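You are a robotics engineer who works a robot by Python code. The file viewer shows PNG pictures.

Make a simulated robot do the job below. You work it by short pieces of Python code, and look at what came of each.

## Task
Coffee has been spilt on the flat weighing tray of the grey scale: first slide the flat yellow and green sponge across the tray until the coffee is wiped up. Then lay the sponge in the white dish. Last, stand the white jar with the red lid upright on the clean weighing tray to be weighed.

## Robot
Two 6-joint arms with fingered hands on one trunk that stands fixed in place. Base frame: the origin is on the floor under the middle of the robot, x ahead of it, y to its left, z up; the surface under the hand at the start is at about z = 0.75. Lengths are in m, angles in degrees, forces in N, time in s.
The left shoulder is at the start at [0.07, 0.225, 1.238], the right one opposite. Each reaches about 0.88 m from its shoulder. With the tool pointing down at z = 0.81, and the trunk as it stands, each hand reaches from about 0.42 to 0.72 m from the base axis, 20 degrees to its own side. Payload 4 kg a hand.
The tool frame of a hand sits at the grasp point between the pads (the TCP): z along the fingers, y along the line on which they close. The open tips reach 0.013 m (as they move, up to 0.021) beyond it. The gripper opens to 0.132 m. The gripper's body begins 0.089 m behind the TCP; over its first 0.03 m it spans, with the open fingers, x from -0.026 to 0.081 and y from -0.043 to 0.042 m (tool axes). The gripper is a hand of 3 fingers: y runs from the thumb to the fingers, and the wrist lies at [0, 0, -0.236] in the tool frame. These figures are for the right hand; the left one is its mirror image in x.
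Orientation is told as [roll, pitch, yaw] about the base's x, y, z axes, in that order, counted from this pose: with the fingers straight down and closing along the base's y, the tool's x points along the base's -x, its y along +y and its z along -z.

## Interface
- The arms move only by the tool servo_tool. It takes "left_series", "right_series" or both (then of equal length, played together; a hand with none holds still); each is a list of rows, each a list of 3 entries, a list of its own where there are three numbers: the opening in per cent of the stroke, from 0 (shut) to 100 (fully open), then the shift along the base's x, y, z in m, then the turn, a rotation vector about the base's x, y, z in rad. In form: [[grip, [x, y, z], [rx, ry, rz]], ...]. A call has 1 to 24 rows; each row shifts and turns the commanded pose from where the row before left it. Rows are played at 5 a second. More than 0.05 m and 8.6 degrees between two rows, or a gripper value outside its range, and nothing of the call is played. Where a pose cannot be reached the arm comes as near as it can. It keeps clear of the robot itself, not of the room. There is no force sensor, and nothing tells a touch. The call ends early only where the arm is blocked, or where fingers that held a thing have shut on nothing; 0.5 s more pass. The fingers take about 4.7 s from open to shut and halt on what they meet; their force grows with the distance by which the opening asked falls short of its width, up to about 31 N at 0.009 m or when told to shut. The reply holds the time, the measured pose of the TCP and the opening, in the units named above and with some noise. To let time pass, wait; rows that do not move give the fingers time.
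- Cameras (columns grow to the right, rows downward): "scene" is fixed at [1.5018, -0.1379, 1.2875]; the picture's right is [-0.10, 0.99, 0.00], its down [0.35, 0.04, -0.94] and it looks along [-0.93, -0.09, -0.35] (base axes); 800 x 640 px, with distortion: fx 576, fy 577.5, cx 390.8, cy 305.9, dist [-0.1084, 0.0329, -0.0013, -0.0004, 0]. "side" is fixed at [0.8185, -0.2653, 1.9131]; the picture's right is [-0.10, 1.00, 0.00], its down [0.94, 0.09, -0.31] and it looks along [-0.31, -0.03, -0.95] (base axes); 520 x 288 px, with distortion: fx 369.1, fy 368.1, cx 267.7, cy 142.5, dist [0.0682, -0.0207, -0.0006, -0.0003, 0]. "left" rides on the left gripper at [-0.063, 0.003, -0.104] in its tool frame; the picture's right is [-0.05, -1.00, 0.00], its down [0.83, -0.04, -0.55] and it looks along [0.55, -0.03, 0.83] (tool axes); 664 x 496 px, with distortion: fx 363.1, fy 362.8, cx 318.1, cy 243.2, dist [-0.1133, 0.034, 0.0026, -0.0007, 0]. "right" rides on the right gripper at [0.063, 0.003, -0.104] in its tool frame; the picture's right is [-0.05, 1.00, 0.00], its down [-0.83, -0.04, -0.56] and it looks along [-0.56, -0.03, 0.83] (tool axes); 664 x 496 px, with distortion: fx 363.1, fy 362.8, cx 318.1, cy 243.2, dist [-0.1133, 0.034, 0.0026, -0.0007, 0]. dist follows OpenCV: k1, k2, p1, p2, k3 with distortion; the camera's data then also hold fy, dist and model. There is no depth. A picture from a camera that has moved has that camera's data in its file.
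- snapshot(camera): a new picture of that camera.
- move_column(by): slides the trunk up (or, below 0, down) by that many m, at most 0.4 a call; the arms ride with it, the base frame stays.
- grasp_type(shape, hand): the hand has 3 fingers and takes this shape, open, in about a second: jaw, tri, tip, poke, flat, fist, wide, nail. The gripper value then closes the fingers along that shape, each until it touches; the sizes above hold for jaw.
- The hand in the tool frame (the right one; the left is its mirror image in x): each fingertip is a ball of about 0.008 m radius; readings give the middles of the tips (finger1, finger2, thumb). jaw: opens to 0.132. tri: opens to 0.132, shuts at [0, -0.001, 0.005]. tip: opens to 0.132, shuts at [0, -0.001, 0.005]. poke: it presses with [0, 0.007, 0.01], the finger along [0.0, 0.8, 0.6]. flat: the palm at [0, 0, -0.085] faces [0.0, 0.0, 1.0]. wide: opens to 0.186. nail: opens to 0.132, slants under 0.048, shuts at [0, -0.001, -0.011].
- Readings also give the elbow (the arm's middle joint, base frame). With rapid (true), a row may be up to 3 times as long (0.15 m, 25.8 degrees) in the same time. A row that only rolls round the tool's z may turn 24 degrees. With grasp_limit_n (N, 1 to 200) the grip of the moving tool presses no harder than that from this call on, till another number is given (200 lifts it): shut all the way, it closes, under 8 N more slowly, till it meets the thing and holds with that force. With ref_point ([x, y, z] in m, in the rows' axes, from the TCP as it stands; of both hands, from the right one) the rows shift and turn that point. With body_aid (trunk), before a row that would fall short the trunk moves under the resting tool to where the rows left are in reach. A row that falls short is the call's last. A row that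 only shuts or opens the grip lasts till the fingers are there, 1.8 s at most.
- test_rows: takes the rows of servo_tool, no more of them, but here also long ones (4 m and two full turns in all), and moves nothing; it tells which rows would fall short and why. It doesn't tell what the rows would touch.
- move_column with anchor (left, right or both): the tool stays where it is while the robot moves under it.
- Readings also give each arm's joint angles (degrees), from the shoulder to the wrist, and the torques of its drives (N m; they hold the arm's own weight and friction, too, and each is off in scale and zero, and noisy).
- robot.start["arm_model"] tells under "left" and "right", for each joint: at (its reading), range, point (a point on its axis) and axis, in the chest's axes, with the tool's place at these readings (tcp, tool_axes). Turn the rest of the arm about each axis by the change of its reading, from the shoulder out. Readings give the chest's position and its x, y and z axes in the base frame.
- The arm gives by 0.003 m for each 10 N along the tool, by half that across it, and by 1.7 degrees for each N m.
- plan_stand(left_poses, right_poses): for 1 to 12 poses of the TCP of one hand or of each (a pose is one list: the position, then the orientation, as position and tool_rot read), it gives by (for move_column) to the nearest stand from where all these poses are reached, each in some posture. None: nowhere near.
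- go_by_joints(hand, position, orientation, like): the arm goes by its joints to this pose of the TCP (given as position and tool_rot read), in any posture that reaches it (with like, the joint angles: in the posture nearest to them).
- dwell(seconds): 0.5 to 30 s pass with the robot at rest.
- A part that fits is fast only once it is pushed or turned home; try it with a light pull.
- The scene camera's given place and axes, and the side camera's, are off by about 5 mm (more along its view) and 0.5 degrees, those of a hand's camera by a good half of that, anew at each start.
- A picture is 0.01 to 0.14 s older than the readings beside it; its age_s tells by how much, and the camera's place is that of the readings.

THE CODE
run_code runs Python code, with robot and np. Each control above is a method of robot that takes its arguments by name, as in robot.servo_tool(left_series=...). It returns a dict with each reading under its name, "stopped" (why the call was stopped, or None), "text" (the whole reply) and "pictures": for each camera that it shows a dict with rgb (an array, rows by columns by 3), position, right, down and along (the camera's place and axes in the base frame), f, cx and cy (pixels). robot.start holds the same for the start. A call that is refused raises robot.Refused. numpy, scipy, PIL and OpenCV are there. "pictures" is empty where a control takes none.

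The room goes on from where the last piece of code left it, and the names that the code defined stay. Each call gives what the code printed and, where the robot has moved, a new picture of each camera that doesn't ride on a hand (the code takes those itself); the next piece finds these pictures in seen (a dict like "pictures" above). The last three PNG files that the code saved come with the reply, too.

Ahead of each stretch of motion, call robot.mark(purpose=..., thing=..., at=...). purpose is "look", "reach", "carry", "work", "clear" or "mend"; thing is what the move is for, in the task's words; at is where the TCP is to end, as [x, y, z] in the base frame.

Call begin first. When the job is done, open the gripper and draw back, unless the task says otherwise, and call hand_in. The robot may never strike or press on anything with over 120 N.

Request:
begin()

```text
The code runs in /workdir/runs/start0.
t: 0.0
left_position: [0.6586, 0.2252, 0.9691]
left_tool_rot: [-0.1, 0.2, 0.0]
left_opening: 0.1319
left_shape: jaw
left_fingertips: [[-0.0113, 0.0741, 0.0051], [0.0117, 0.0746, 0.0048], [0.0001, -0.0755, 0.0042]]
left_joint angles: [121.2, 0.0, 0.0, 67.1, 0.0, -53.1, 90.0]
left_joint torques: [22.66, -0.77, 0.6, -5.25, -0.1, 0.15, -0.08]
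left_elbow: [0.3638, 0.2236, 1.3816]
right_position: [0.4185, -0.4784, 0.9548]
right_tool_rot: [-0.2, 3.3, 0.0]
right_opening: 0.1317
right_shape: jaw
right_fingertips: [[0.0121, 0.0738, 0.005], [-0.012, 0.0743, 0.004], [0.0002, -0.0748, 0.004]]
right_joint angles: [172.0, 88.4, 0.0, 108.0, 89.5, 83.9, 108.0]
right_joint torques: [66.45, -11.92, -1.79, 5.6, -1.35, -1.06, -0.12]
right_elbow: [0.1002, -0.5453, 1.2424]
trunk travel left (down, up): [-0.771, 0.069]
chest position: [0.024, 0.0004, 1.2375]
chest axes: [[0.9998, 0.0003, -0.0192], [-0.0003, 1.0, -0.0001], [0.0192, 0.0001, 0.9998]]
at 0 s; pictures: scene, side
```

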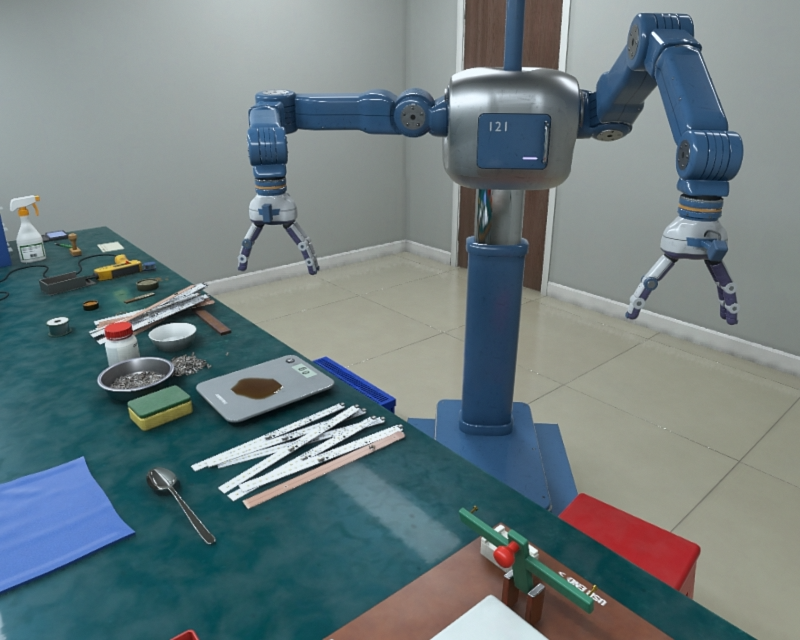

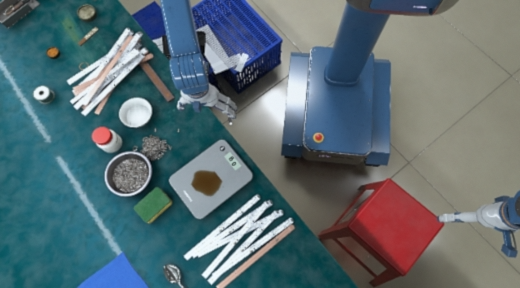

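```python
import cv2, json
from PIL import Image
print(robot.start.keys())
print(robot.start['arm_model'])
P={}
for c in ['scene','side','right','left']:
    r=robot.snapshot(camera=c)
    P[c]=r['pictures'][c]
    print(c,{k:v for k,v in P[c].items() if k!='rgb'})
def crop(p,box,s,name):
    im=Image.fromarray(p['rgb'] if isinstance(p,dict) else p).crop(box)
    im=im.resize((int(im.width*s),int(im.height*s)),Image.BICUBIC); im.save(name)
crop(P['scene'],(80,290,360,450),4,'a.png')
crop(P['side'],(80,85,270,235),6,'b.png')
Image.fromarray(P['right']['rgb']).save('c.png')
```

```text
dict_keys(['stopped', 'text', 't', 'left_position', 'left_tool_rot', 'left_opening', 'left_shape', 'left_fingertips', 'left_joint angles', 'left_joint torques', 'left_elbow', 'right_position', 'right_tool_rot', 'right_opening', 'right_shape', 'right_fingertips', 'right_joint angles', 'right_joint torques', 'right_elbow', 'trunk travel left (down, up)', 'chest position', 'chest axes', 'pictures', 'arm_model'])
{'left': {'at': [121.23, 0.0, 0.0, 67.11, -0.04, -53.1, 90.05], 'range': [[-66.0, 170.0], [-23.0, 147.0], [0.0, 0.0], [2.0, 144.0], [-164.0, 164.0], [-115.0, 115.0], [-172.0, 172.0]], 'point': [[0.0463, 0.1549, 0.0014], [0.0463, 0.2249, 0.0014], [0.128, 0.2249, 0.0531], [0.3348, 0.2249, 0.1485], [0.4354, 0.2249, 0.1152], [0.6127, 0.2249, -0.0079], [0.6147, 0.2249, -0.0629]], 'axis': [[0.0, -1.0, -0.0001], [-0.5348, -0.0001, 0.845], [0.0, 0.0, 0.0], [0.0, 1.0, 0.0001], [-0.8214, 0.0, 0.5704], [-0.0004, -1.0, -0.0006], [-0.0371, -0.0006, 0.9993]], 'slides': [False, False, False, False, False, False, False], 'tcp': [0.6215, 0.2251, -0.2441], 'tool_axes': [[-0.9993, -0.0004, -0.0371], [-0.0004, 1.0, 0.0006], [0.0371, 0.0006, -0.9993]]}, 'right': {'at': [172.01, 88.38, 0.0, 107.98, 89.51, 83.92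, 108.05], 'range': [[-66.0, 170.0], [-23.0, 147.0], [0.0, 0.0], [2.0, 144.0], [-164.0, 164.0], [-115.0, 115.0], [-172.0, 172.0]], 'point': [[0.0463, -0.1551, 0.0013], [0.0463, -0.2251, 0.0013], [0.0466, -0.3218, 0.004], [0.0771, -0.5475, 0.0067], [0.1822, -0.5447, -0.006], [0.3858, -0.4781, -0.0326], [0.3849, -0.4782, -0.0875]], 'axis': [[0.0, -1.0, -0.0001], [0.9928, 0.0, -0.12], [0.0, 0.0, 0.0], [0.12, 0.0282, 0.9924], [0.9432, 0.3086, -0.1228], [-0.3108, 0.9505, 0.0019], [-0.0167, -0.0034, -0.9999]], 'slides': [False, False, False, False, False, False, False], 'tcp': [0.3819, -0.4789, -0.2689], 'tool_axes': [[-0.9999, -0.001, 0.0167], [-0.001, 1.0, -0.0034], [-0.0167, -0.0034, -0.9999]]}}
scene {'position': array([ 1.5018, -0.1379,  1.2875]), 'right': array([-0.1002,  0.995 ,  0.    ]), 'down': array([ 0.3516,  0.0354, -0.9355]), 'along': array([-0.9308, -0.0938, -0.3533]), 'f': 576.0, 'cx': 390.8, 'cy': 305.9, 'fy': 577.5, 'dist': array([-0.1084,  0.0329, -0.0013, -0.0004,  0.    ]), 'model': 'radial', 'age_s': 0.115}
side {'position': array([ 0.8185, -0.2653,  1.9131]), 'right': array([-0.0992,  0.9951,  0.    ]), 'down': array([ 0.945 ,  0.0942, -0.3133]), 'along': array([-0.3117, -0.0311, -0.9497]), 'f': 369.1, 'cx': 267.7, 'cy': 142.5, 'fy': 368.1, 'dist': array([ 0.0682, -0.0207, -0.0006, -0.0003,  0.    ]), 'model': 'radial', 'age_s': 0.06}
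right {'position': array([ 0.36  , -0.4748,  1.0629]), 'right': array([ 0.0512,  0.9987, -0.0052]), 'down': array([ 0.8596, -0.0415,  0.5093]), 'along': array([ 0.5083, -0.0305, -0.8606]), 'f': 363.1, 'cx': 318.1, 'cy': 243.2, 'fy': 362.8, 'dist': array([-0.1133,  0.034 ,  0.0026, -0.0007,  0.    ]), 'model': 'radial', 'age_s': 0.034}
left {'position': array([0.722 , 0.2281, 1.0722]), 'right': array([ 0.0532, -0.9986, -0.0012]), 'down': array([-0.8295, -0.0448,  0.5568]), 'along': array([-0.556 , -0.0287, -0.8307]), 'f': 363.1, 'cx': 318.1, 'cy': 243.2, 'fy': 362.8, 'dist': array([-0.1133,  0.034 ,  0.0026, -0.0007,  0.    ]), 'model': 'radial', 'age_s': 0.029}
at 0 s; pictures: a.png, b.png, c.png
```

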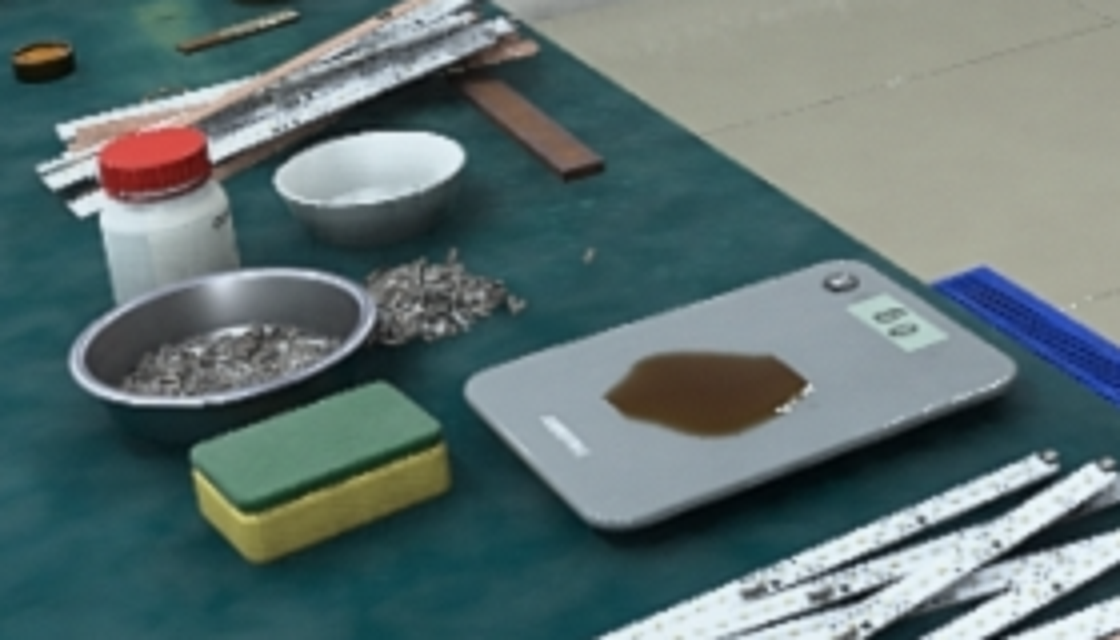

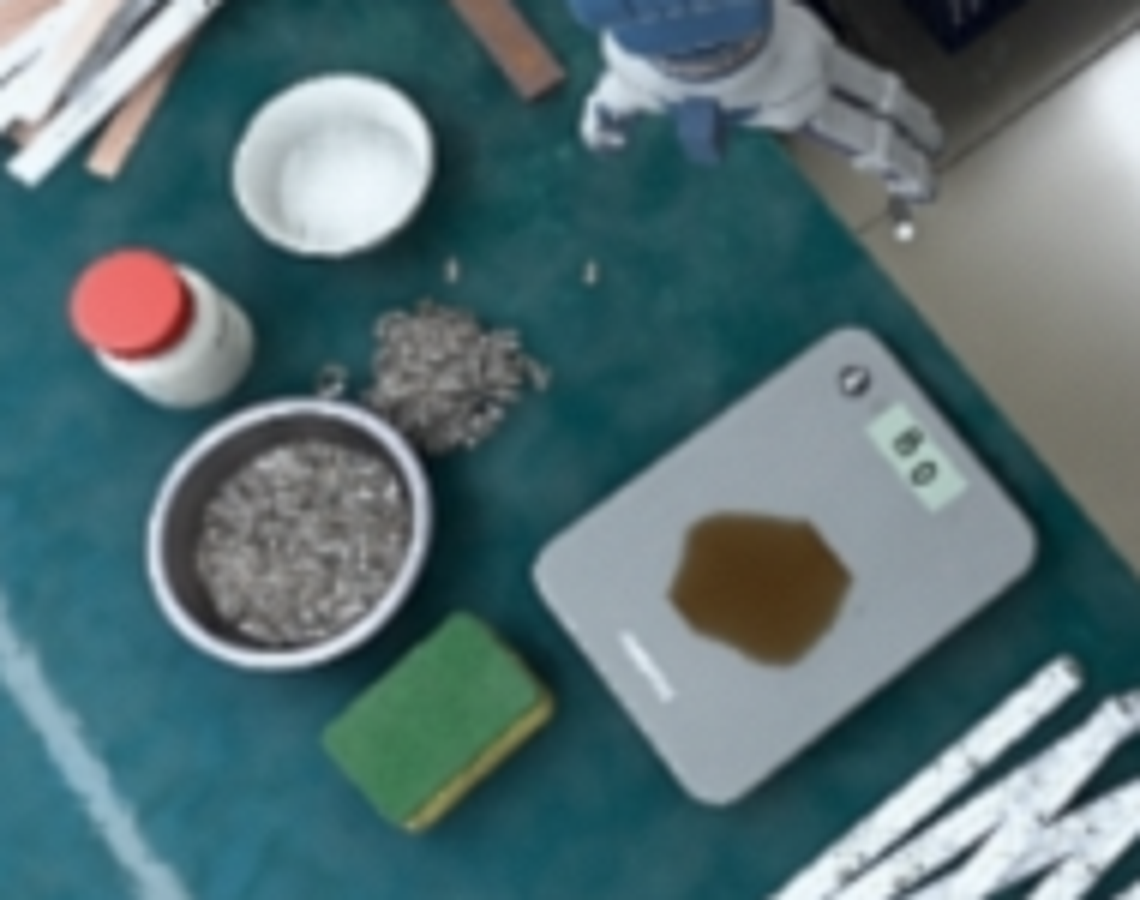

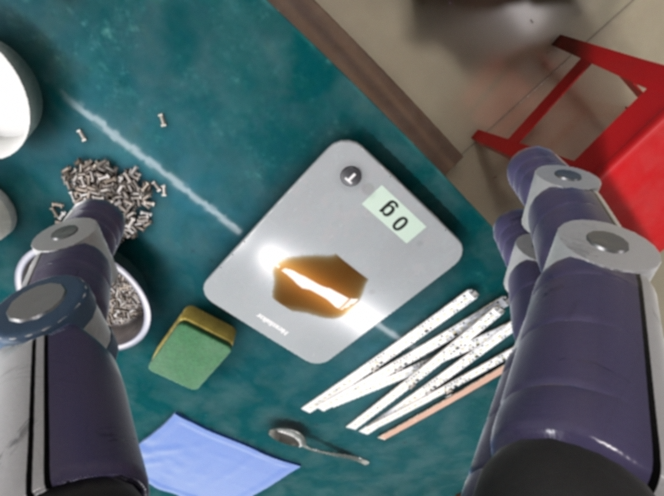

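```python
def ray(p,uv):
    K=np.array([[p['f'],0,p['cx']],[0,p['fy'],p['cy']],[0,0,1.]])
    n=cv2.undistortPointsIter(np.array([[uv]],float),K,np.array(p['dist'],float),None,None,(3,100,1e-9))[0,0]
    d=n[0]*np.array(p['right'])+n[1]*np.array(p['down'])+np.array(p['along'])
    return np.array(p['position']),d/np.linalg.norm(d)
def onz(p,uv,z):
    o,d=ray(p,uv); return o+d*(z-o[2])/d[2]
def proj(p,X):
    X=np.atleast_2d(np.array(X,float))-np.array(p['position'])
    c=np.stack([X@p['right'],X@p['down'],X@p['along']],1)
    K=np.array([[p['f'],0,p['cx']],[0,p['fy'],p['cy']],[0,0,1.]])
    return cv2.projectPoints(c,np.zeros(3),np.zeros(3),K,np.array(p['dist'],float))[0][:,0]
def tri(*obs):
    A=np.zeros((3,3));b=np.zeros(3);R=[]
    for p,uv in obs:
        o,d=ray(p,uv);M=np.eye(3)-np.outer(d,d);A+=M;b+=M@o;R.append((o,M))
    x=np.linalg.solve(A,b)
    return x,[round(float(np.linalg.norm(M@(x-o))),4) for o,M in R]
np.set_printoptions(precision=4,suppress=True)
sc=lambda x,y:(P['scene'],(80+(x+.5)/4-.5,290+(y+.5)/4-.5))
sd=lambda x,y:(P['side'],(80+(x+.5)/6-.5,85+(y+.5)/6-.5))
print('tare',tri(sc(841,282),sd(854,381),(P['right'],(351,176))))
print('tare',tri(sc(841,282),sd(854,381)))
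print('lid',tri(sc(153,149),sd(126,300)))
print('dish',tri(sc(370,169),sd(334,163)))
print('bowl',tri(sc(222,337),sd(290,533)))
print('sponge',tri(sc(318,442),sd(433,720)))
print('screw',tri(sc(589,255),sd(590,271),(P['right'],(162,120))))
print('logo',tri(sc(565,436),sd(647,667),(P['right'],(272,324))))
crop(P['right'],(130,120,480,410),3,'c.png')
```

```text
tare (array([ 0.4718, -0.4507,  0.7673]), [0.0034, 0.0045, 0.0039])
tare (array([ 0.4781, -0.4474,  0.7738]), [0.0005, 0.0005])
lid (array([ 0.4896, -0.8097,  0.8353]), [0.0016, 0.0016])
dish (array([ 0.3842, -0.7455,  0.7821]), [0.0006, 0.0006])
bowl (array([ 0.5917, -0.7232,  0.7841]), [0.0008, 0.0008])
sponge (array([ 0.6797, -0.6305,  0.7837]), [0.0015, 0.0015])
screw (array([ 0.4174, -0.6086,  0.7508]), [0.0026, 0.0048, 0.005])
logo (array([ 0.6373, -0.5363,  0.7669]), [0.0037, 0.0044, 0.0052])
at 0 s; pictures: c.png
```

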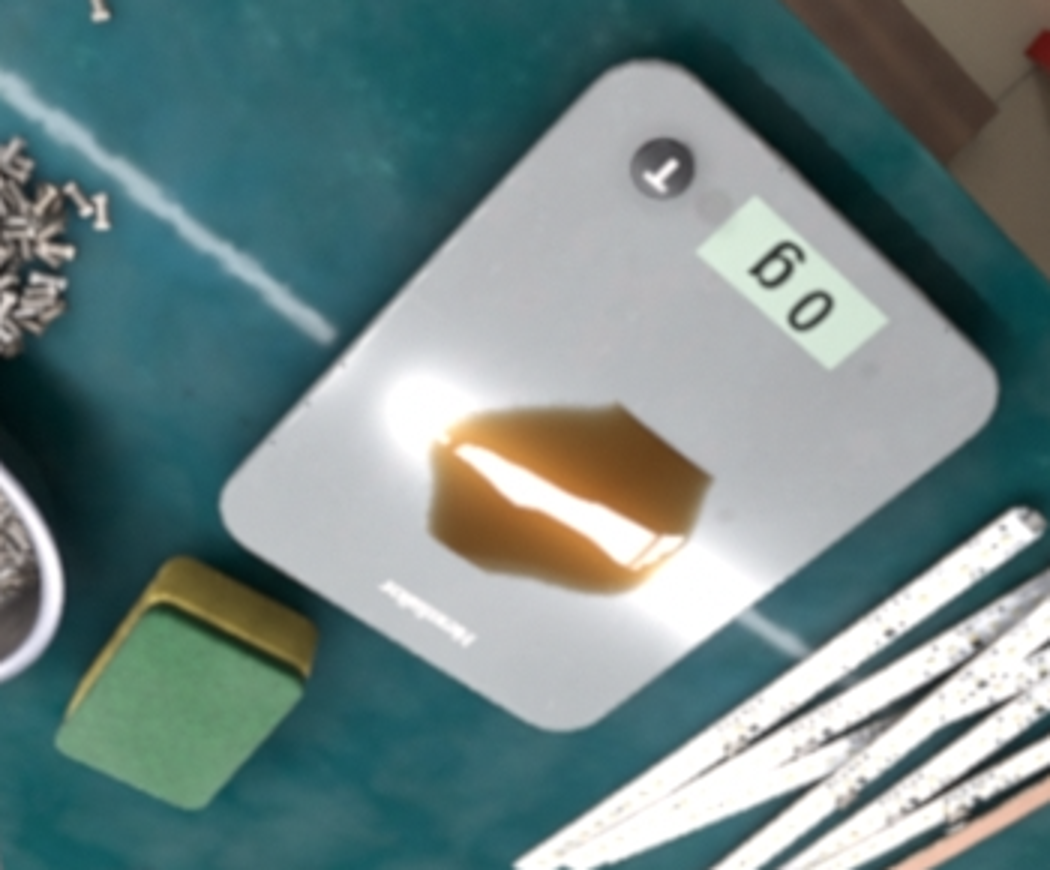

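```python
def avg(c,n=6):
    ims=[]
    for i in range(n):
        p=robot.snapshot(camera=c)['pictures'][c]; ims.append(p['rgb'].astype(float))
    p=dict(p); p['rgb']=np.clip(np.mean(ims,0)+.5,0,255).astype(np.uint8); return p
P0={c:avg(c) for c in ['scene','side','right']}
from PIL import ImageDraw
def ortho(p,z,x0,x1,y0,y1,res=0.0005,grid=0.02):
    xs=np.arange(x0,x1,res);ys=np.arange(y0,y1,res)
    Y,X=np.meshgrid(ys,xs)
    pts=np.stack([X.ravel(),Y.ravel(),np.full(X.size,z)],1)
    uv=proj(p,pts).reshape(X.shape+(2,)).astype(np.float32)
    im=Image.fromarray(cv2.remap(p['rgb'],uv[...,0],uv[...,1],cv2.INTER_CUBIC))
    d=ImageDraw.Draw(im,'RGBA')
    if grid:
        for x in np.arange(np.ceil(x0/grid)*grid,x1,grid):
            d.line([(0,(x-x0)/res),(im.width,(x-x0)/res)],fill=(255,255,0,70)); d.text((0,(x-x0)/res),'%.2f'%x,fill=(255,0,255,255))
        for y in np.arange(np.ceil(y0/grid)*grid,y1,grid):
            d.line([((y-y0)/res,0),((y-y0)/res,im.height)],fill=(255,255,0,70)); d.text(((y-y0)/res,0),'%.2f'%y,fill=(255,0,255,255))
    return im
for c,n in zip(['scene','side','right'],'abc'):
    ortho(P0[c],0.767,0.40,0.78,-0.74,-0.32).save(n+'.png')
print(robot.snapshot(camera='side')['text'])
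```

```text
taken
at 0 s; pictures: a.png, b.png, c.png
```

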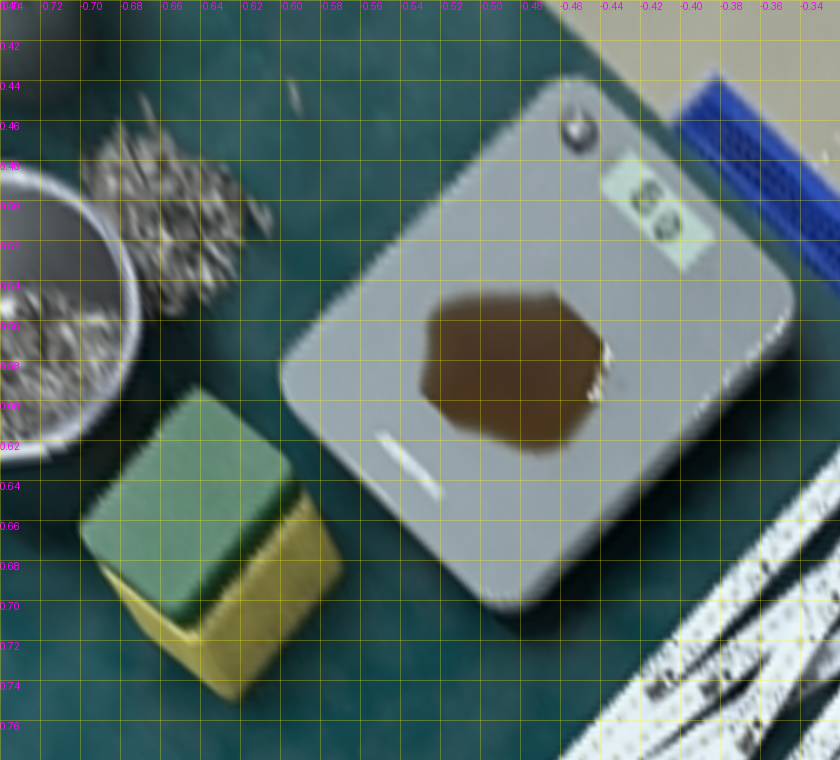

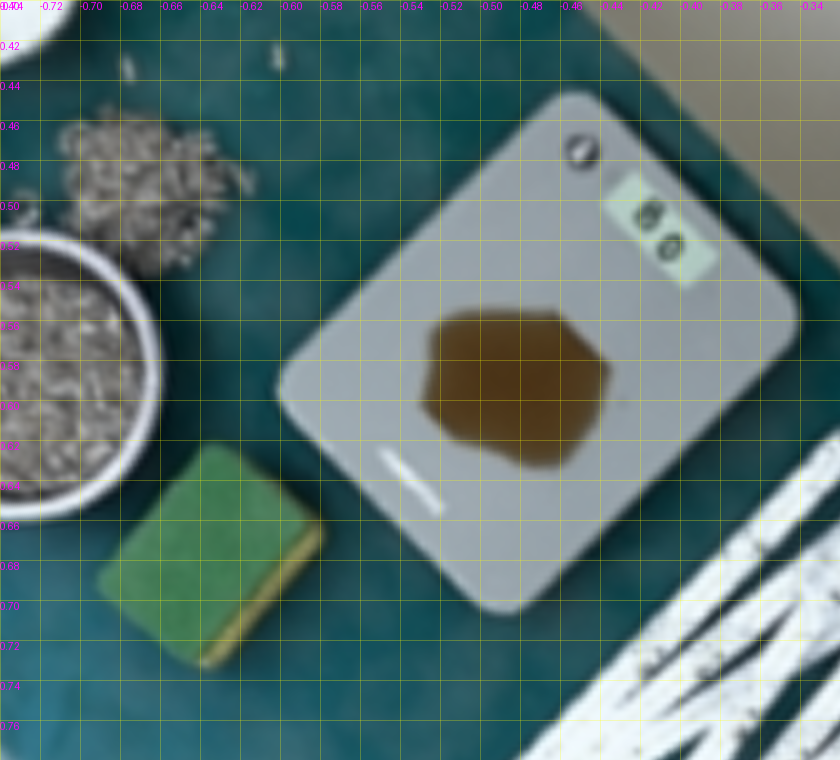

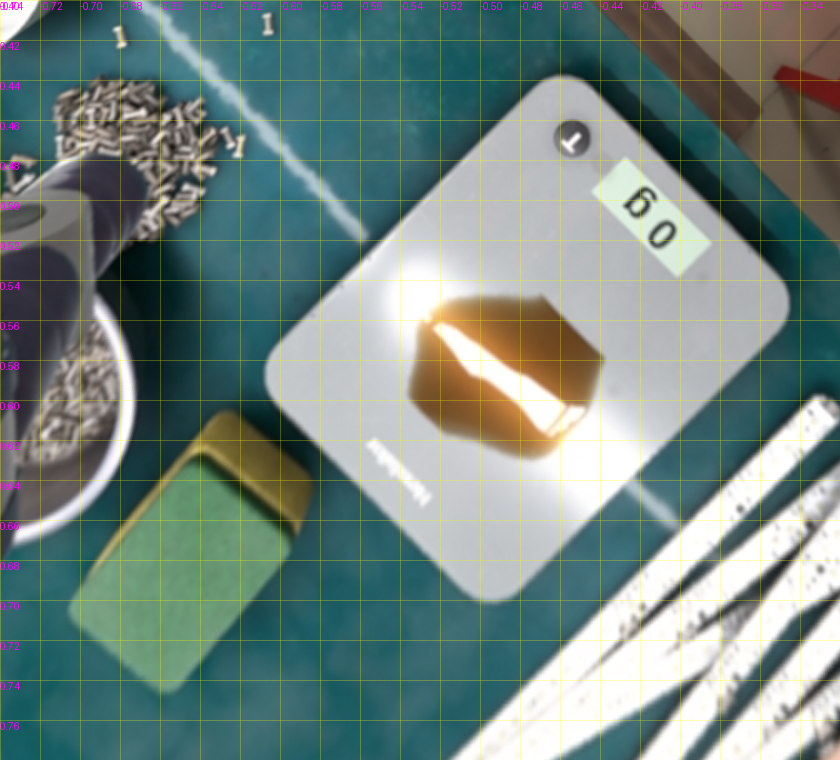

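```python
ims=[ortho(P0[c],0.783,0.30,0.76,-0.90,-0.56) for c in ['scene','side']]
W=Image.new('RGB',(ims[0].width*2,ims[0].height)); W.paste(ims[0],(0,0)); W.paste(ims[1],(ims[0].width,0)); W.save('a.png')
crop(P0['scene'],(90,310,210,435),8,'b.png')
ortho(P0['right'],0.781,0.60,0.76,-0.72,-0.56,res=0.00025,grid=0.01).save('c.png')
```

```text
at 0 s; pictures: a.png, b.png, c.png
```

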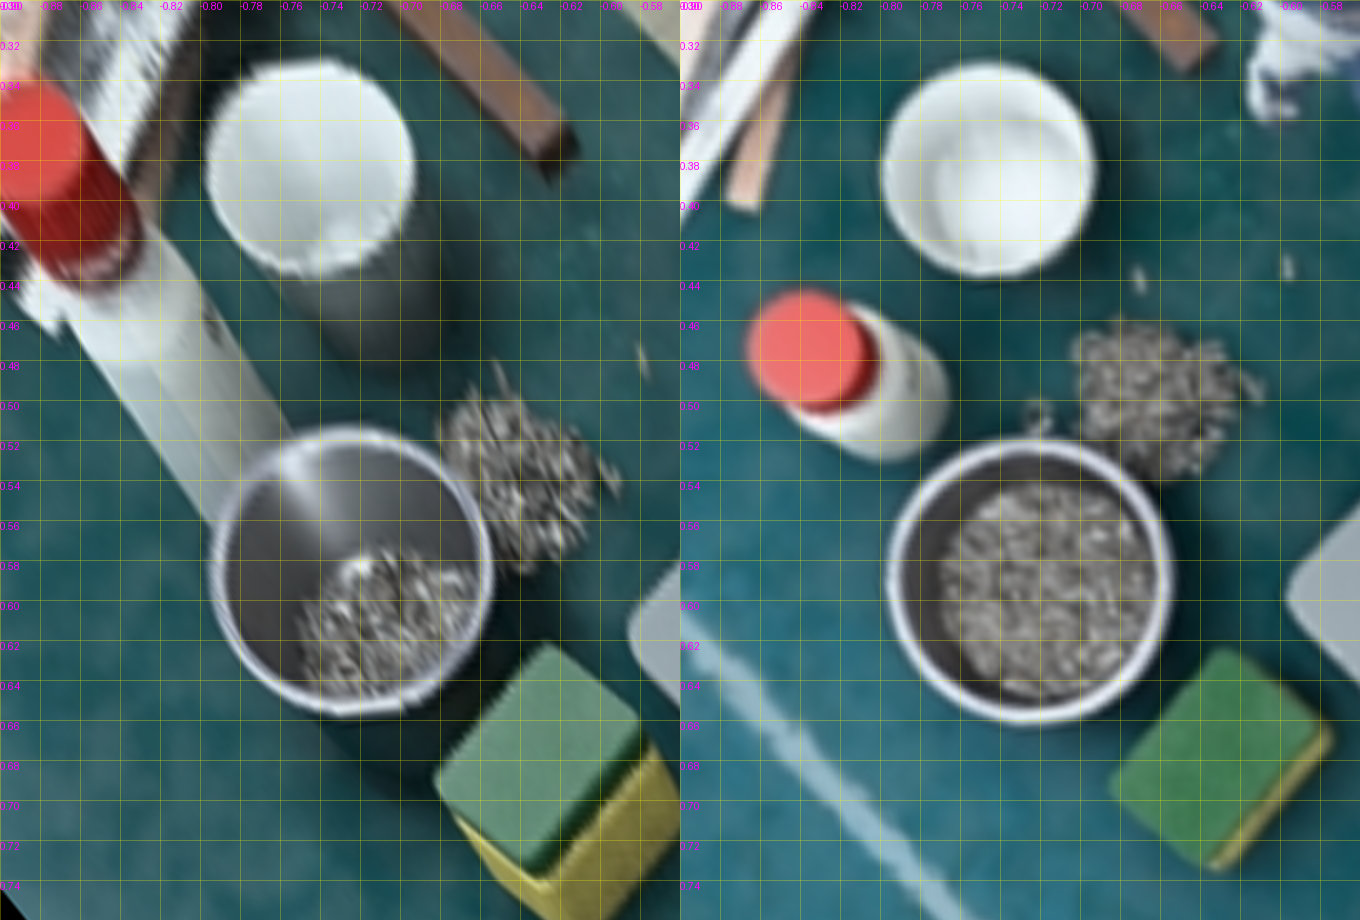

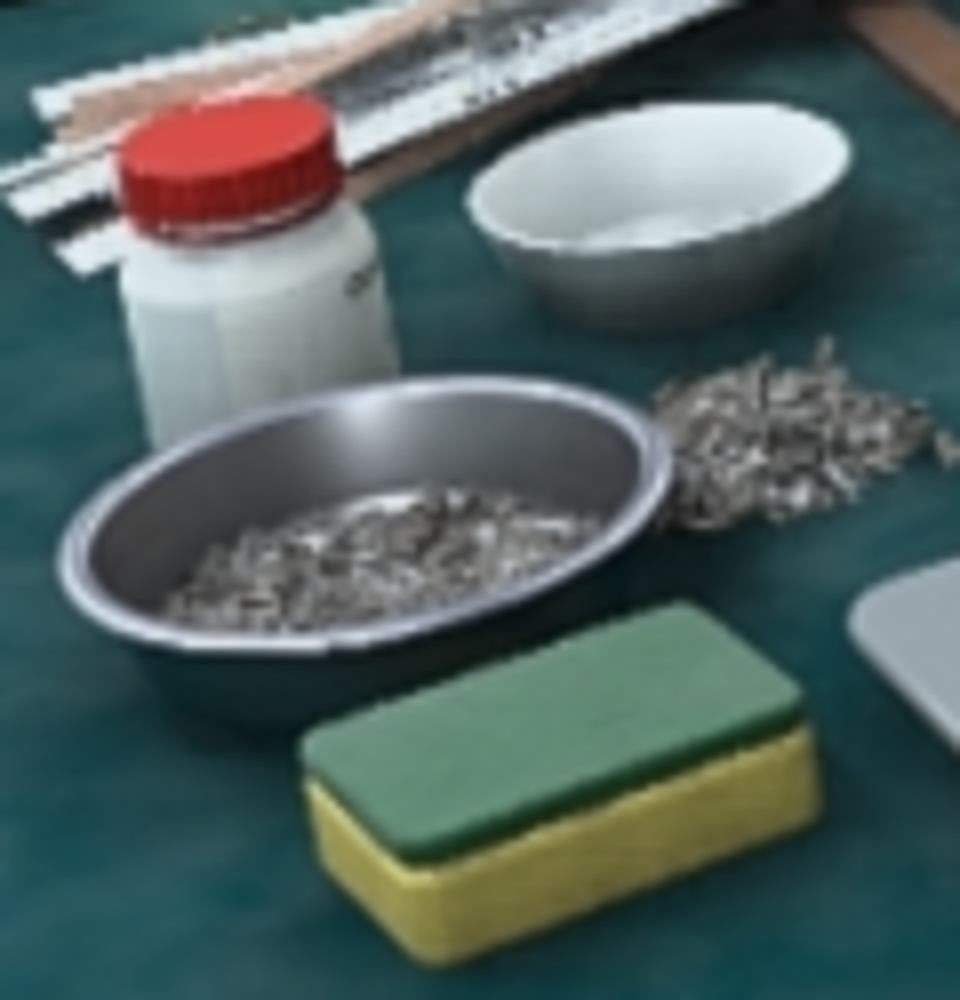

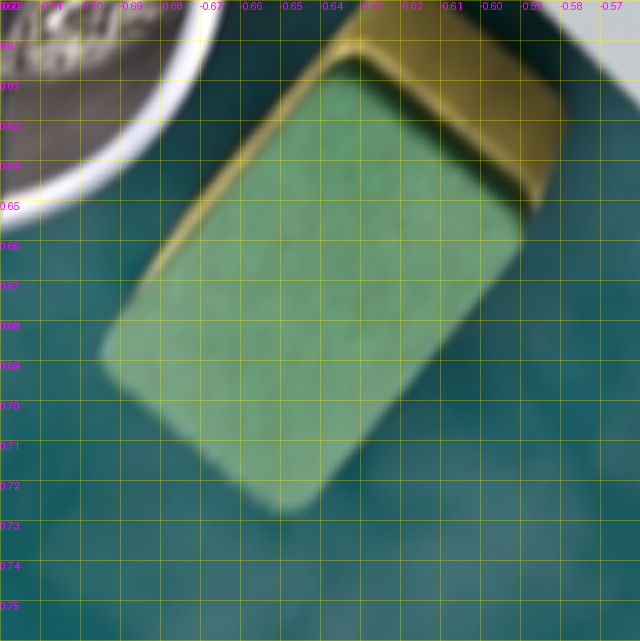

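```python
from scipy.spatial.transform import Rotation as Rot
from scipy.optimize import least_squares
R0=np.diag([-1.,1,-1])
def R_of(rpy): return Rot.from_euler('xyz',rpy,degrees=True).as_matrix()@R0
def rpy_of(R): return Rot.from_matrix(R@R0.T).as_euler('xyz',degrees=True)
def Rty(tilt,yaw): return R_of([0,-tilt,yaw])
print(Rty(30,-38))
AM=robot.start['arm_model']['right']
CH=np.array(robot.start['chest position']); CA=np.array(robot.start['chest axes']).T
def fk(q,dz=0):
    R=np.eye(3);t=np.zeros(3);pts=[]
    for i in range(7):
        a=np.array(AM['axis'][i]);p=np.array(AM['point'][i])
        pts.append(CA@(R@p+t)+CH+[0,0,dz])
        if np.linalg.norm(a)<.5: continue
        Ri=Rot.from_rotvec(a/np.linalg.norm(a)*np.radians(q[i]-AM['at'][i])).as_matrix()
        t=t+R@(p-Ri@p);R=R@Ri
    return CA@(R@np.array(AM['tcp'])+t)+CH+[0,0,dz],CA@R@np.array(AM['tool_axes']).T,np.array(pts)
q0=np.array(robot.start['right_joint angles'])
x,R,pts=fk(q0);print(x,rpy_of(R))
idx=[0,1,3,4,5,6]
def ik(x,R,dz=0,qs=None):
    qs=q0 if qs is None else qs
    def f(v):
        q=np.zeros(7);q[idx]=v;a,B,_=fk(q,dz)
        return np.r_[a-x,0.2*Rot.from_matrix(B@R.T).as_rotvec()]
    s=least_squares(f,np.array(qs)[idx]);q=np.zeros(7);q[idx]=s.x
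    return q,np.linalg.norm(s.fun)
for dz in [0,-0.1,-0.15,-0.2]:
  print('dz',dz)
  for nm,x,t,y in [('sp',[.676,-.636,.78],30,-38),('sp',[.676,-.636,.78],35,-38),('sp',[.676,-.636,.78],45,-38),('wipe',[.56,-.46,.80],30,-42),('wipe',[.56,-.46,.80],45,-42),('dish',[.385,-.745,.8],5,-58),('dish',[.385,-.745,.8],20,-58),('dish',[.385,-.745,.8],56,-58),('jar',[.49,-.81,.8],45,-54),('jar',[.49,-.81,.8],60,-54),('put',[.586,-.487,.82],45,-40),('put',[.586,-.487,.82],60,-40)]:
    q,e=ik(np.array(x),Rty(t,y),dz); print(nm,t,np.round(q),round(e,4),fk(q,dz)[2][3])
crop(P0['scene'],(610,190,770,340),6,'a.png')
Image.fromarray(P['left']['rgb']).save('b.png')
```

```text
[[-0.6824  0.6157  0.394 ]
 [ 0.5332  0.788  -0.3078]
 [-0.5     0.     -0.866 ]]
[ 0.4008 -0.4782  0.9612] [-0.1777  2.0457  0.1417]
dz 0
sp 30 [237. 149.   0.  11.  12.  39.  99.] 0.0178 [ 0.3186 -0.389   1.1102]
sp 35 [236. 150.   0.  11.  11.  35. 100.] 0.0086 [ 0.3171 -0.387   1.1048]
sp 45 [223. 150.   0.  28.   8.  32. 110.] 0.0 [ 0.2823 -0.3856  1.0533]
wipe 30 [191. 153.   0.  91.   7.  80. 132.] 0.0 [ 0.1564 -0.3707  0.9619]
wipe 45 [183. 157.   0.  96.  -9.  67. 139.] 0.0 [ 0.1179 -0.3503  0.9432]
dish 5 [201. 121.   0.  40.  53.  78. 107.] 0.0 [ 0.1562 -0.5025  1.0952]
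dish 20 [169. 110.   0.  66.  63.  56. 130.] 0.0 [ 0.0795 -0.5285  1.126 ]
dish 56 [147. 112.   0.  85.  -4.  42. 196.] 0.0 [ 0.0303 -0.5241  1.1211]
jar 45 [197. 128.   0.  44.  28.  36. 122.] 0.0 [ 0.1568 -0.4786  1.0563]
jar 60 [188. 131.   0.  49.  -4.  24. 155.] 0.0 [ 0.1297 -0.4698  1.0347]
put 45 [188. 153.   0.  92.  -3.  66. 135.] 0.0 [ 0.1406 -0.3715  0.9579]
put 60 [182. 157.   0.  93. -23.  52. 146.] 0.0 [ 0.1105 -0.3494  0.9417]
dz -0.1
sp 30 [ 91.  34.   0.  31. 174.  31.  98.] 0.0 [ 0.3395 -0.4035  1.1147]
sp 35 [ 96.  35.   0.  42. 164.  19. 106.] 0.0 [ 0.3379 -0.4074  1.1381]
sp 45 [216. 145.   0.  54.  12.  53. 113.] 0.0 [ 0.2495 -0.4116  0.9433]
wipe 30 [197. 147.   0. 102.  13.  95. 133.] 0.0 [ 0.1765 -0.3994  0.8867]
wipe 45 [187. 150.   0. 109.  -2.  83. 137.] 0.0 [ 0.1363 -0.3844  0.864 ]
dish 5 [194. 109.   0.  55.  65.  86. 115.] 0.0 [ 0.1239 -0.5301  1.0441]
dish 20 [158.  90.   0.  69.  84.  58. 133.] 0.017 [ 0.0983 -0.5472  1.127 ]
dish 56 [136.  90.   0.  93.   8.  56. 211.] 0.0403 [ 0.0921 -0.5472  1.1173]
jar 45 [187. 115.   0.  62.  37.  48. 131.] 0.0 [ 0.1176 -0.5168  1.0063]
jar 60 [175. 115.   0.  69.  12.  36. 160.] 0.0 [ 0.0891 -0.5174  1.0004]
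put 45 [193. 146.   0. 103.   4.  81. 134.] 0.0 [ 0.1577 -0.4042  0.8828]
put 60 [184. 150.   0. 106. -13.  67. 140.] 0.0 [ 0.1212 -0.3861  0.8618]
dz -0.15
sp 30 [102.  35.   0.  39. 165.  31. 102.] 0.0 [ 0.3343 -0.4107  1.1136]
sp 35 [106.  36.   0.  49. 153.  21. 112.] 0.0 [ 0.3286 -0.4154  1.1315]
sp 45 [110.  38.   0.  61.  86.  10. 177.] 0.0 [ 0.3208 -0.4219  1.1454]
wipe 30 [135.  35.   0. 105.  76.  30. 197.] 0.0 [ 0.2769 -0.41    1.255 ]
wipe 45 [191. 147.   0. 113.   2.  91. 136.] 0.0 [ 0.1534 -0.3999  0.8285]
dish 5 [194. 104.   0.  58.  69.  90. 116.] 0.0 [ 0.1183 -0.5377  1.0199]
dish 20 [168.  90.   0.  68.  82.  69. 130.] 0.0258 [ 0.0998 -0.5472  1.0819]
dish 56 [146.  90.   0.  95.  16.  65. 199.] 0.063 [ 0.0952 -0.5472  1.071 ]
jar 45 [184. 108.   0.  67.  43.  51. 134.] 0.0 [ 0.1079 -0.5316  0.9915]
jar 60 [167. 103.   0.  75.  19.  39. 167.] 0.0 [ 0.0831 -0.5387  1.0096]
put 45 [197. 143.   0. 107.   8.  88. 133.] 0.0 [ 0.1732 -0.4175  0.8488]
put 60 [187. 146.   0. 111.  -8.  75. 139.] 0.0 [ 0.1347 -0.4044  0.8262]
dz -0.2
sp 30 [110.  36.   0.  44. 158.  34. 105.] 0.0 [ 0.325  -0.4152  1.0997]
sp 35 [114.  37.   0.  53. 146.  25. 115.] 0.0 [ 0.3161 -0.4208  1.1159]
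sp 45 [118.  39.   0.  65.  95.  14. 164.] 0.0 [ 0.304  -0.4297  1.1293]
wipe 30 [144.  36.   0. 106.  85.  34. 186.] 0.0 [ 0.2484 -0.4163  1.229 ]
wipe 45 [197. 145.   0. 116.   6.  98. 135.] 0.0 [ 0.175  -0.4118  0.7951]
dish 5 [200. 102.   0.  59.  68.  96. 116.] 0.0 [ 0.1205 -0.5405  0.9865]
dish 20 [178.  90.   0.  68.  79.  78. 127.] 0.0293 [ 0.1004 -0.5472  1.037 ]
dish 56 [157.  90.   0.  95.  25.  73. 186.] 0.0795 [ 0.098  -0.5472  1.0263]
jar 45 [153.  80.   0.  70.  67.  36. 150.] 0.0 [ 0.123  -0.5421  1.0756]
jar 60 [159.  90.   0.  78.  27.  39. 176.] 0.009 [ 0.0983 -0.5472  1.027 ]
put 45 [143.  39.   0. 109.  53.  39. 210.] 0.0 [ 0.246  -0.4264  1.2206]
put 60 [192. 143.   0. 115.  -4.  82. 137.] 0.0 [ 0.1528 -0.42    0.793 ]
at 0 s; pictures: a.png, b.png
```

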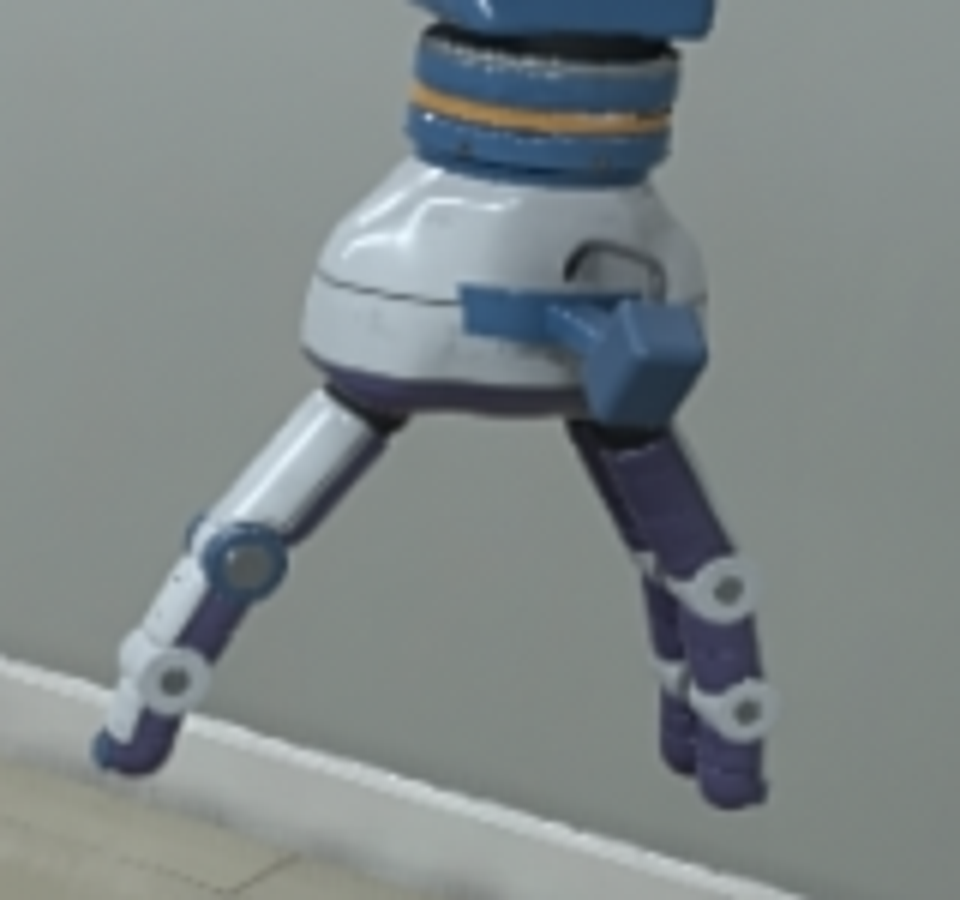

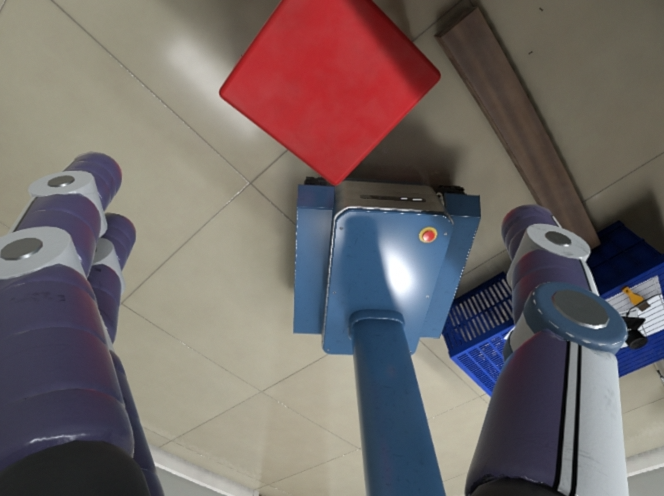

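```python
def overlay(p,box,s,pts,name=None,lines=()):
    im=Image.fromarray(p['rgb']).crop(box); im=im.resize((int(im.width*s),int(im.height*s)),Image.BICUBIC)
    d=ImageDraw.Draw(im)
    T=lambda uv:((uv[0]+.5-box[0])*s,(uv[1]+.5-box[1])*s)
    if len(pts):
      for uv in proj(p,pts):
        x,y=T(uv); d.ellipse([x-3,y-3,x+3,y+3],outline=(255,0,0),fill=(255,255,0))
    for L in lines:
        d.line([T(uv) for uv in proj(p,L)],fill=(255,0,255),width=1)
    if name: im.save(name)
    return im
s0=robot.start
def handpts(s,h):
    R=R_of(s[h+'_tool_rot']);x=np.array(s[h+'_position']);sg=1 if h=='right' else -1
    L=list(s[h+'_fingertips'])+[[0,0,0],[0,0,-0.085],[0,0,-0.236],[sg*0.063,0.003,-0.104]]
    return np.array(L)@R.T+x
overlay(P0['scene'],(215,120,345,290),6,handpts(s0,'right'),'a.png')
overlay(P0['scene'],(610,130,770,340),5,handpts(s0,'left'),'b.png')
overlay(P0['side'],(155,40,255,135),9,handpts(s0,'right'),'c.png');
```

```text
at 0 s; pictures: a.png, b.png, c.png
```

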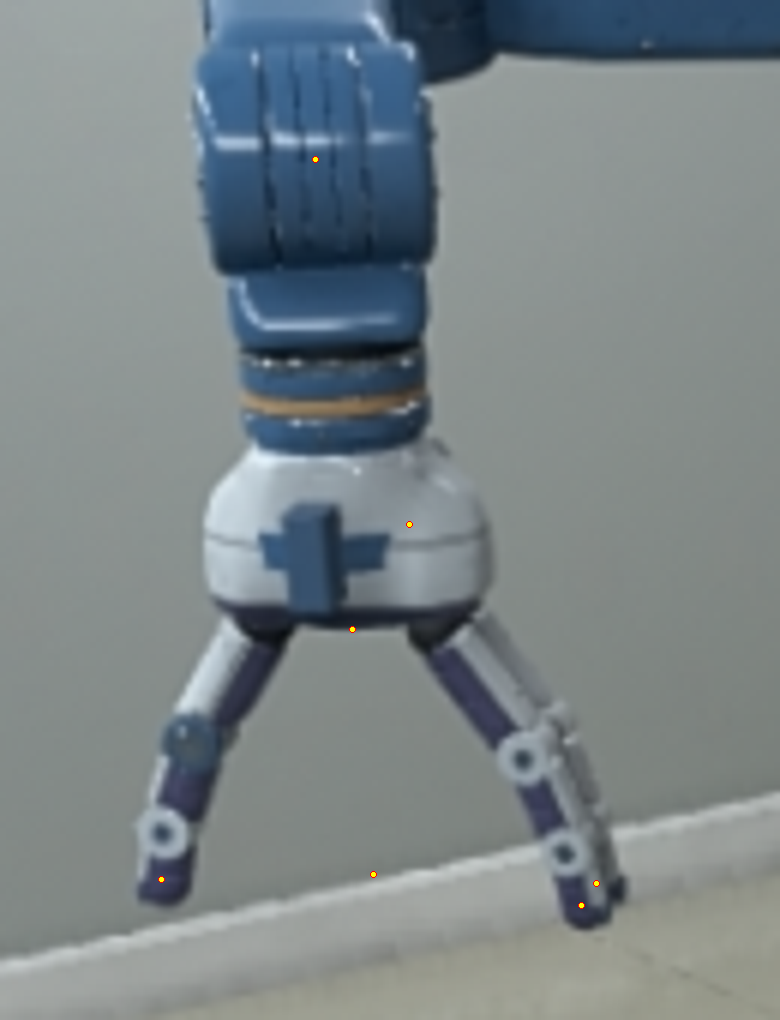

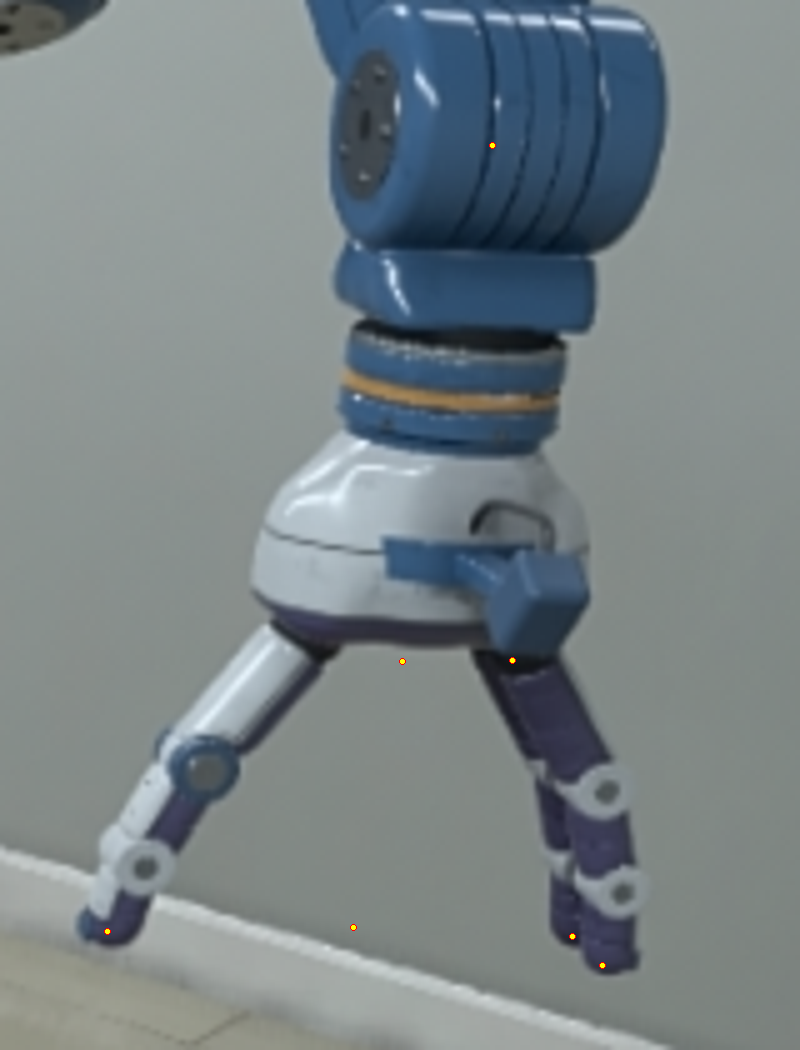

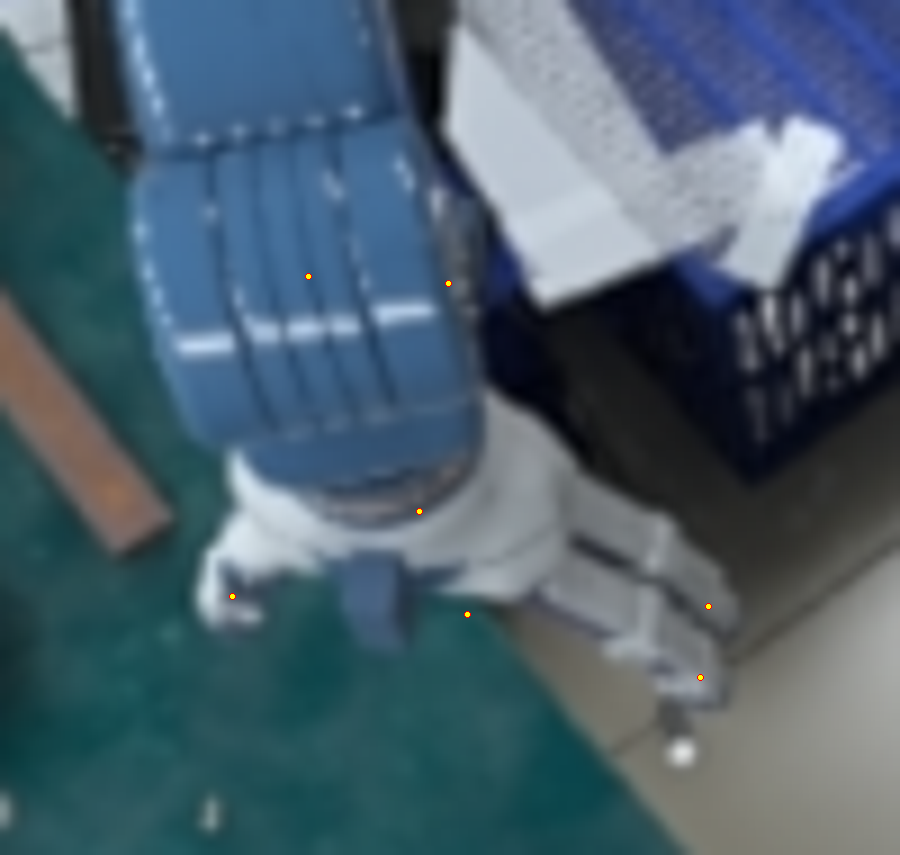

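```python
_fk=fk if '_fk' not in globals() else _fk
def fk(q,dz=0):
    x,R,p=_fk(q,dz); return CA@x,CA@R,p@CA.T
x,R,pts=fk(q0);print(x,rpy_of(R),pts[1])
lo=np.array(AM['range'])[idx,0];hi=np.array(AM['range'])[idx,1]
def ik(x,R,dz=0,qs=None):
    qs=np.array([130,60,0,60,100,50,110.]) if qs is None else qs
    def f(v):
        q=np.zeros(7);q[idx]=v;a,B,_=fk(q,dz)
        return np.r_[a-x,0.2*Rot.from_matrix(B@R.T).as_rotvec()]*100
    s=least_squares(f,np.clip(np.array(qs)[idx],lo+.01,hi-.01),bounds=(lo,hi));q=np.zeros(7);q[idx]=s.x
    return q,np.linalg.norm(s.fun)/100
for dz in [0,-0.05,-0.1,-0.15]:
  print('dz',dz)
  for nm,x,t,y in [('sp',[.676,-.636,.785],20,-38),('sp',[.676,-.636,.785],25,-38),('sp',[.676,-.636,.785],30,-38),('sp',[.676,-.636,.785],38,-38),('wipe',[.56,-.46,.80],25,-42),('wipe',[.56,-.46,.80],38,-42),('wipe2',[.62,-.52,.80],25,-42),('wipe2',[.62,-.52,.80],38,-42),('dish',[.385,-.745,.8],0,-58),('dish',[.385,-.745,.8],10,-58),('dish',[.385,-.745,.8],25,-58),('dish',[.385,-.745,.8],25,-80),('dish',[.385,-.745,.8],50,-80),('jar',[.49,-.81,.8],25,-54),('jar',[.49,-.81,.8],38,-54),('put',[.586,-.487,.82],25,-40),('put',[.586,-.487,.82],38,-40)]:
    q,e=ik(np.array(x),Rty(t,y),dz); print(nm,t,y,np.round(q),round(e,4))
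```

```text
[ 0.4193 -0.478   0.9534] [-0.1805  3.1459  0.1588] [ 0.0942 -0.2245  1.2364]
dz 0
sp 20 -38 [ 86.  31.   0.  34. 164.  25. 112.] 0.0415
sp 25 -38 [ 85.  31.   0.  35. 164.  21. 112.] 0.0307
sp 30 -38 [ 85.  32.   0.  37. 164.  16. 113.] 0.0204
sp 38 -38 [ 84.  32.   0.  39. 164.   7. 113.] 0.0054
wipe 25 -42 [112.  31.   0.  86. 105.  14. 172.] 0.0276
wipe 38 -42 [110.  30.   0.  84. 104.  14. 172.] 0.0695
wipe2 25 -42 [105.  31.   0.  72. 113.  12. 165.] 0.0
wipe2 38 -42 [103.  30.   0.  70. 105.  12. 172.] 0.0387
dish 0 -58 [103.  65.   0.  48. 164.  45.  95.] 0.0145
dish 10 -58 [110.  69.   0.  57. 151.  33. 102.] 0.0
dish 25 -58 [138.  90.   0.  74.  75.  32. 150.] 0.0021
dish 25 -80 [117.  71.   0.  70.  97.  27. 172.] 0.0077
dish 50 -80 [102.  60.   0.  61. 106.  22. 172.] 0.0837
jar 25 -54 [ 93.  55.   0.  44. 164.  18. 104.] 0.0286
jar 38 -54 [ 91.  56.   0.  50.  97.  -1. 172.] 0.0091
put 25 -40 [113.  33.   0.  84. 101.  14. 172.] 0.013
put 38 -40 [112.  32.   0.  82. 100.  14. 172.] 0.0549
dz -0.05
sp 20 -38 [ 93.  33.   0.  38. 164.  30. 108.] 0.0306
sp 25 -38 [ 94.  34.   0.  40. 164.  25. 108.] 0.02
sp 30 -38 [ 94.  34.   0.  42. 164.  19. 107.] 0.0101
sp 38 -38 [ 95.  36.   0.  49. 152.   7. 119.] 0.0
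wipe 25 -42 [121.  34.   0.  92. 102.  20. 172.] 0.0248
wipe 38 -42 [121.  34.   0.  91.  99.  19. 172.] 0.0665
wipe2 25 -42 [114.  33.   0.  78. 110.  17. 164.] 0.0
wipe2 38 -42 [113.  33.   0.  77. 100.  16. 172.] 0.0371
dish 0 -58 [109.  66.   0.  44. 160.  55.  95.] 0.0
dish 10 -58 [136.  81.   0.  63. 115.  46. 119.] 0.0
dish 25 -58 [148.  90.   0.  72.  79.  45. 142.] 0.0247
dish 25 -80 [150.  90.   0.  77.  69.  53. 171.] 0.0063
dish 50 -80 [170. 115.   0.  82.  18.  73. 172.] 0.0393
jar 25 -54 [101.  58.   0.  43. 164.  26.  97.] 0.0117
jar 38 -54 [105.  62.   0.  54. 128.   7. 128.] 0.0
put 25 -40 [122.  36.   0.  90.  98.  20. 172.] 0.0094
put 38 -40 [122.  36.   0.  88.  95.  19. 172.] 0.051
dz -0.1
sp 20 -38 [100.  35.   0.  40. 164.  35. 104.] 0.0209
sp 25 -38 [101.  36.   0.  42. 164.  30. 104.] 0.0101
sp 30 -38 [102.  37.   0.  45. 164.  24. 103.] 0.0002
sp 38 -38 [106.  38.   0.  56. 132.  10. 133.] 0.0
wipe 25 -42 [131.  37.   0.  98.  99.  25. 172.] 0.0198
wipe 38 -42 [131.  38.   0.  97.  95.  25. 172.] 0.0609
wipe2 25 -42 [122.  35.   0.  82. 111.  22. 160.] 0.0
wipe2 38 -42 [122.  35.   0.  83.  96.  20. 172.] 0.033
dish 0 -58 [127.  71.   0.  50. 140.  60. 104.] 0.0
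dish 10 -58 [161.  90.   0.  63.  94.  65. 122.] 0.0081
dish 25 -58 [158.  90.   0.  70.  80.  58. 136.] 0.04
dish 25 -80 [159.  90.   0.  76.  70.  64. 166.] 0.021
dish 50 -80 [170. 108.   0.  85.  25.  78. 172.] 0.0465
jar 25 -54 [108.  60.   0.  41. 159.  34.  96.] 0.0
jar 38 -54 [123.  68.   0.  61. 100.  17. 143.] 0.0
put 25 -40 [131.  38.   0.  95.  95.  25. 172.] 0.0036
put 38 -40 [132.  39.   0.  94.  91.  24. 172.] 0.0446
dz -0.15
sp 20 -38 [105.  36.   0.  39. 164.  41. 102.] 0.0126
sp 25 -38 [106.  37.   0.  42. 164.  36. 101.] 0.0015
sp 30 -38 [111.  38.   0.  50. 155.  27. 108.] 0.0
sp 38 -38 [115.  40.   0.  61. 124.  15. 136.] 0.0
wipe 25 -42 [139.  39.   0. 102.  97.  31. 172.] 0.0128
wipe 38 -42 [141.  41.   0. 102.  91.  31. 172.] 0.053
wipe2 25 -42 [130.  37.   0.  85. 113.  27. 155.] 0.0
wipe2 38 -42 [131.  38.   0.  88.  93.  25. 172.] 0.0266
dish 0 -58 [144.  75.   0.  53. 124.  69. 109.] 0.0
dish 10 -58 [170.  90.   0.  62.  91.  75. 121.] 0.0151
dish 25 -58 [169.  90.   0.  69.  79.  69. 132.] 0.0489
dish 25 -80 [168.  90.   0.  75.  70.  74. 161.] 0.03
dish 50 -80 [170. 100.   0.  87.  33.  81. 172.] 0.0532
jar 25 -54 [122.  63.   0.  46. 142.  39. 104.] 0.0
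jar 38 -54 [142.  75.   0.  65.  87.  29. 141.] 0.0
put 25 -40 [140.  40.   0.  98.  98.  31. 168.] 0.0
put 38 -40 [141.  42.   0.  99.  87.  30. 172.] 0.036
at 0 s; pictures: none, as the robot has not moved
```

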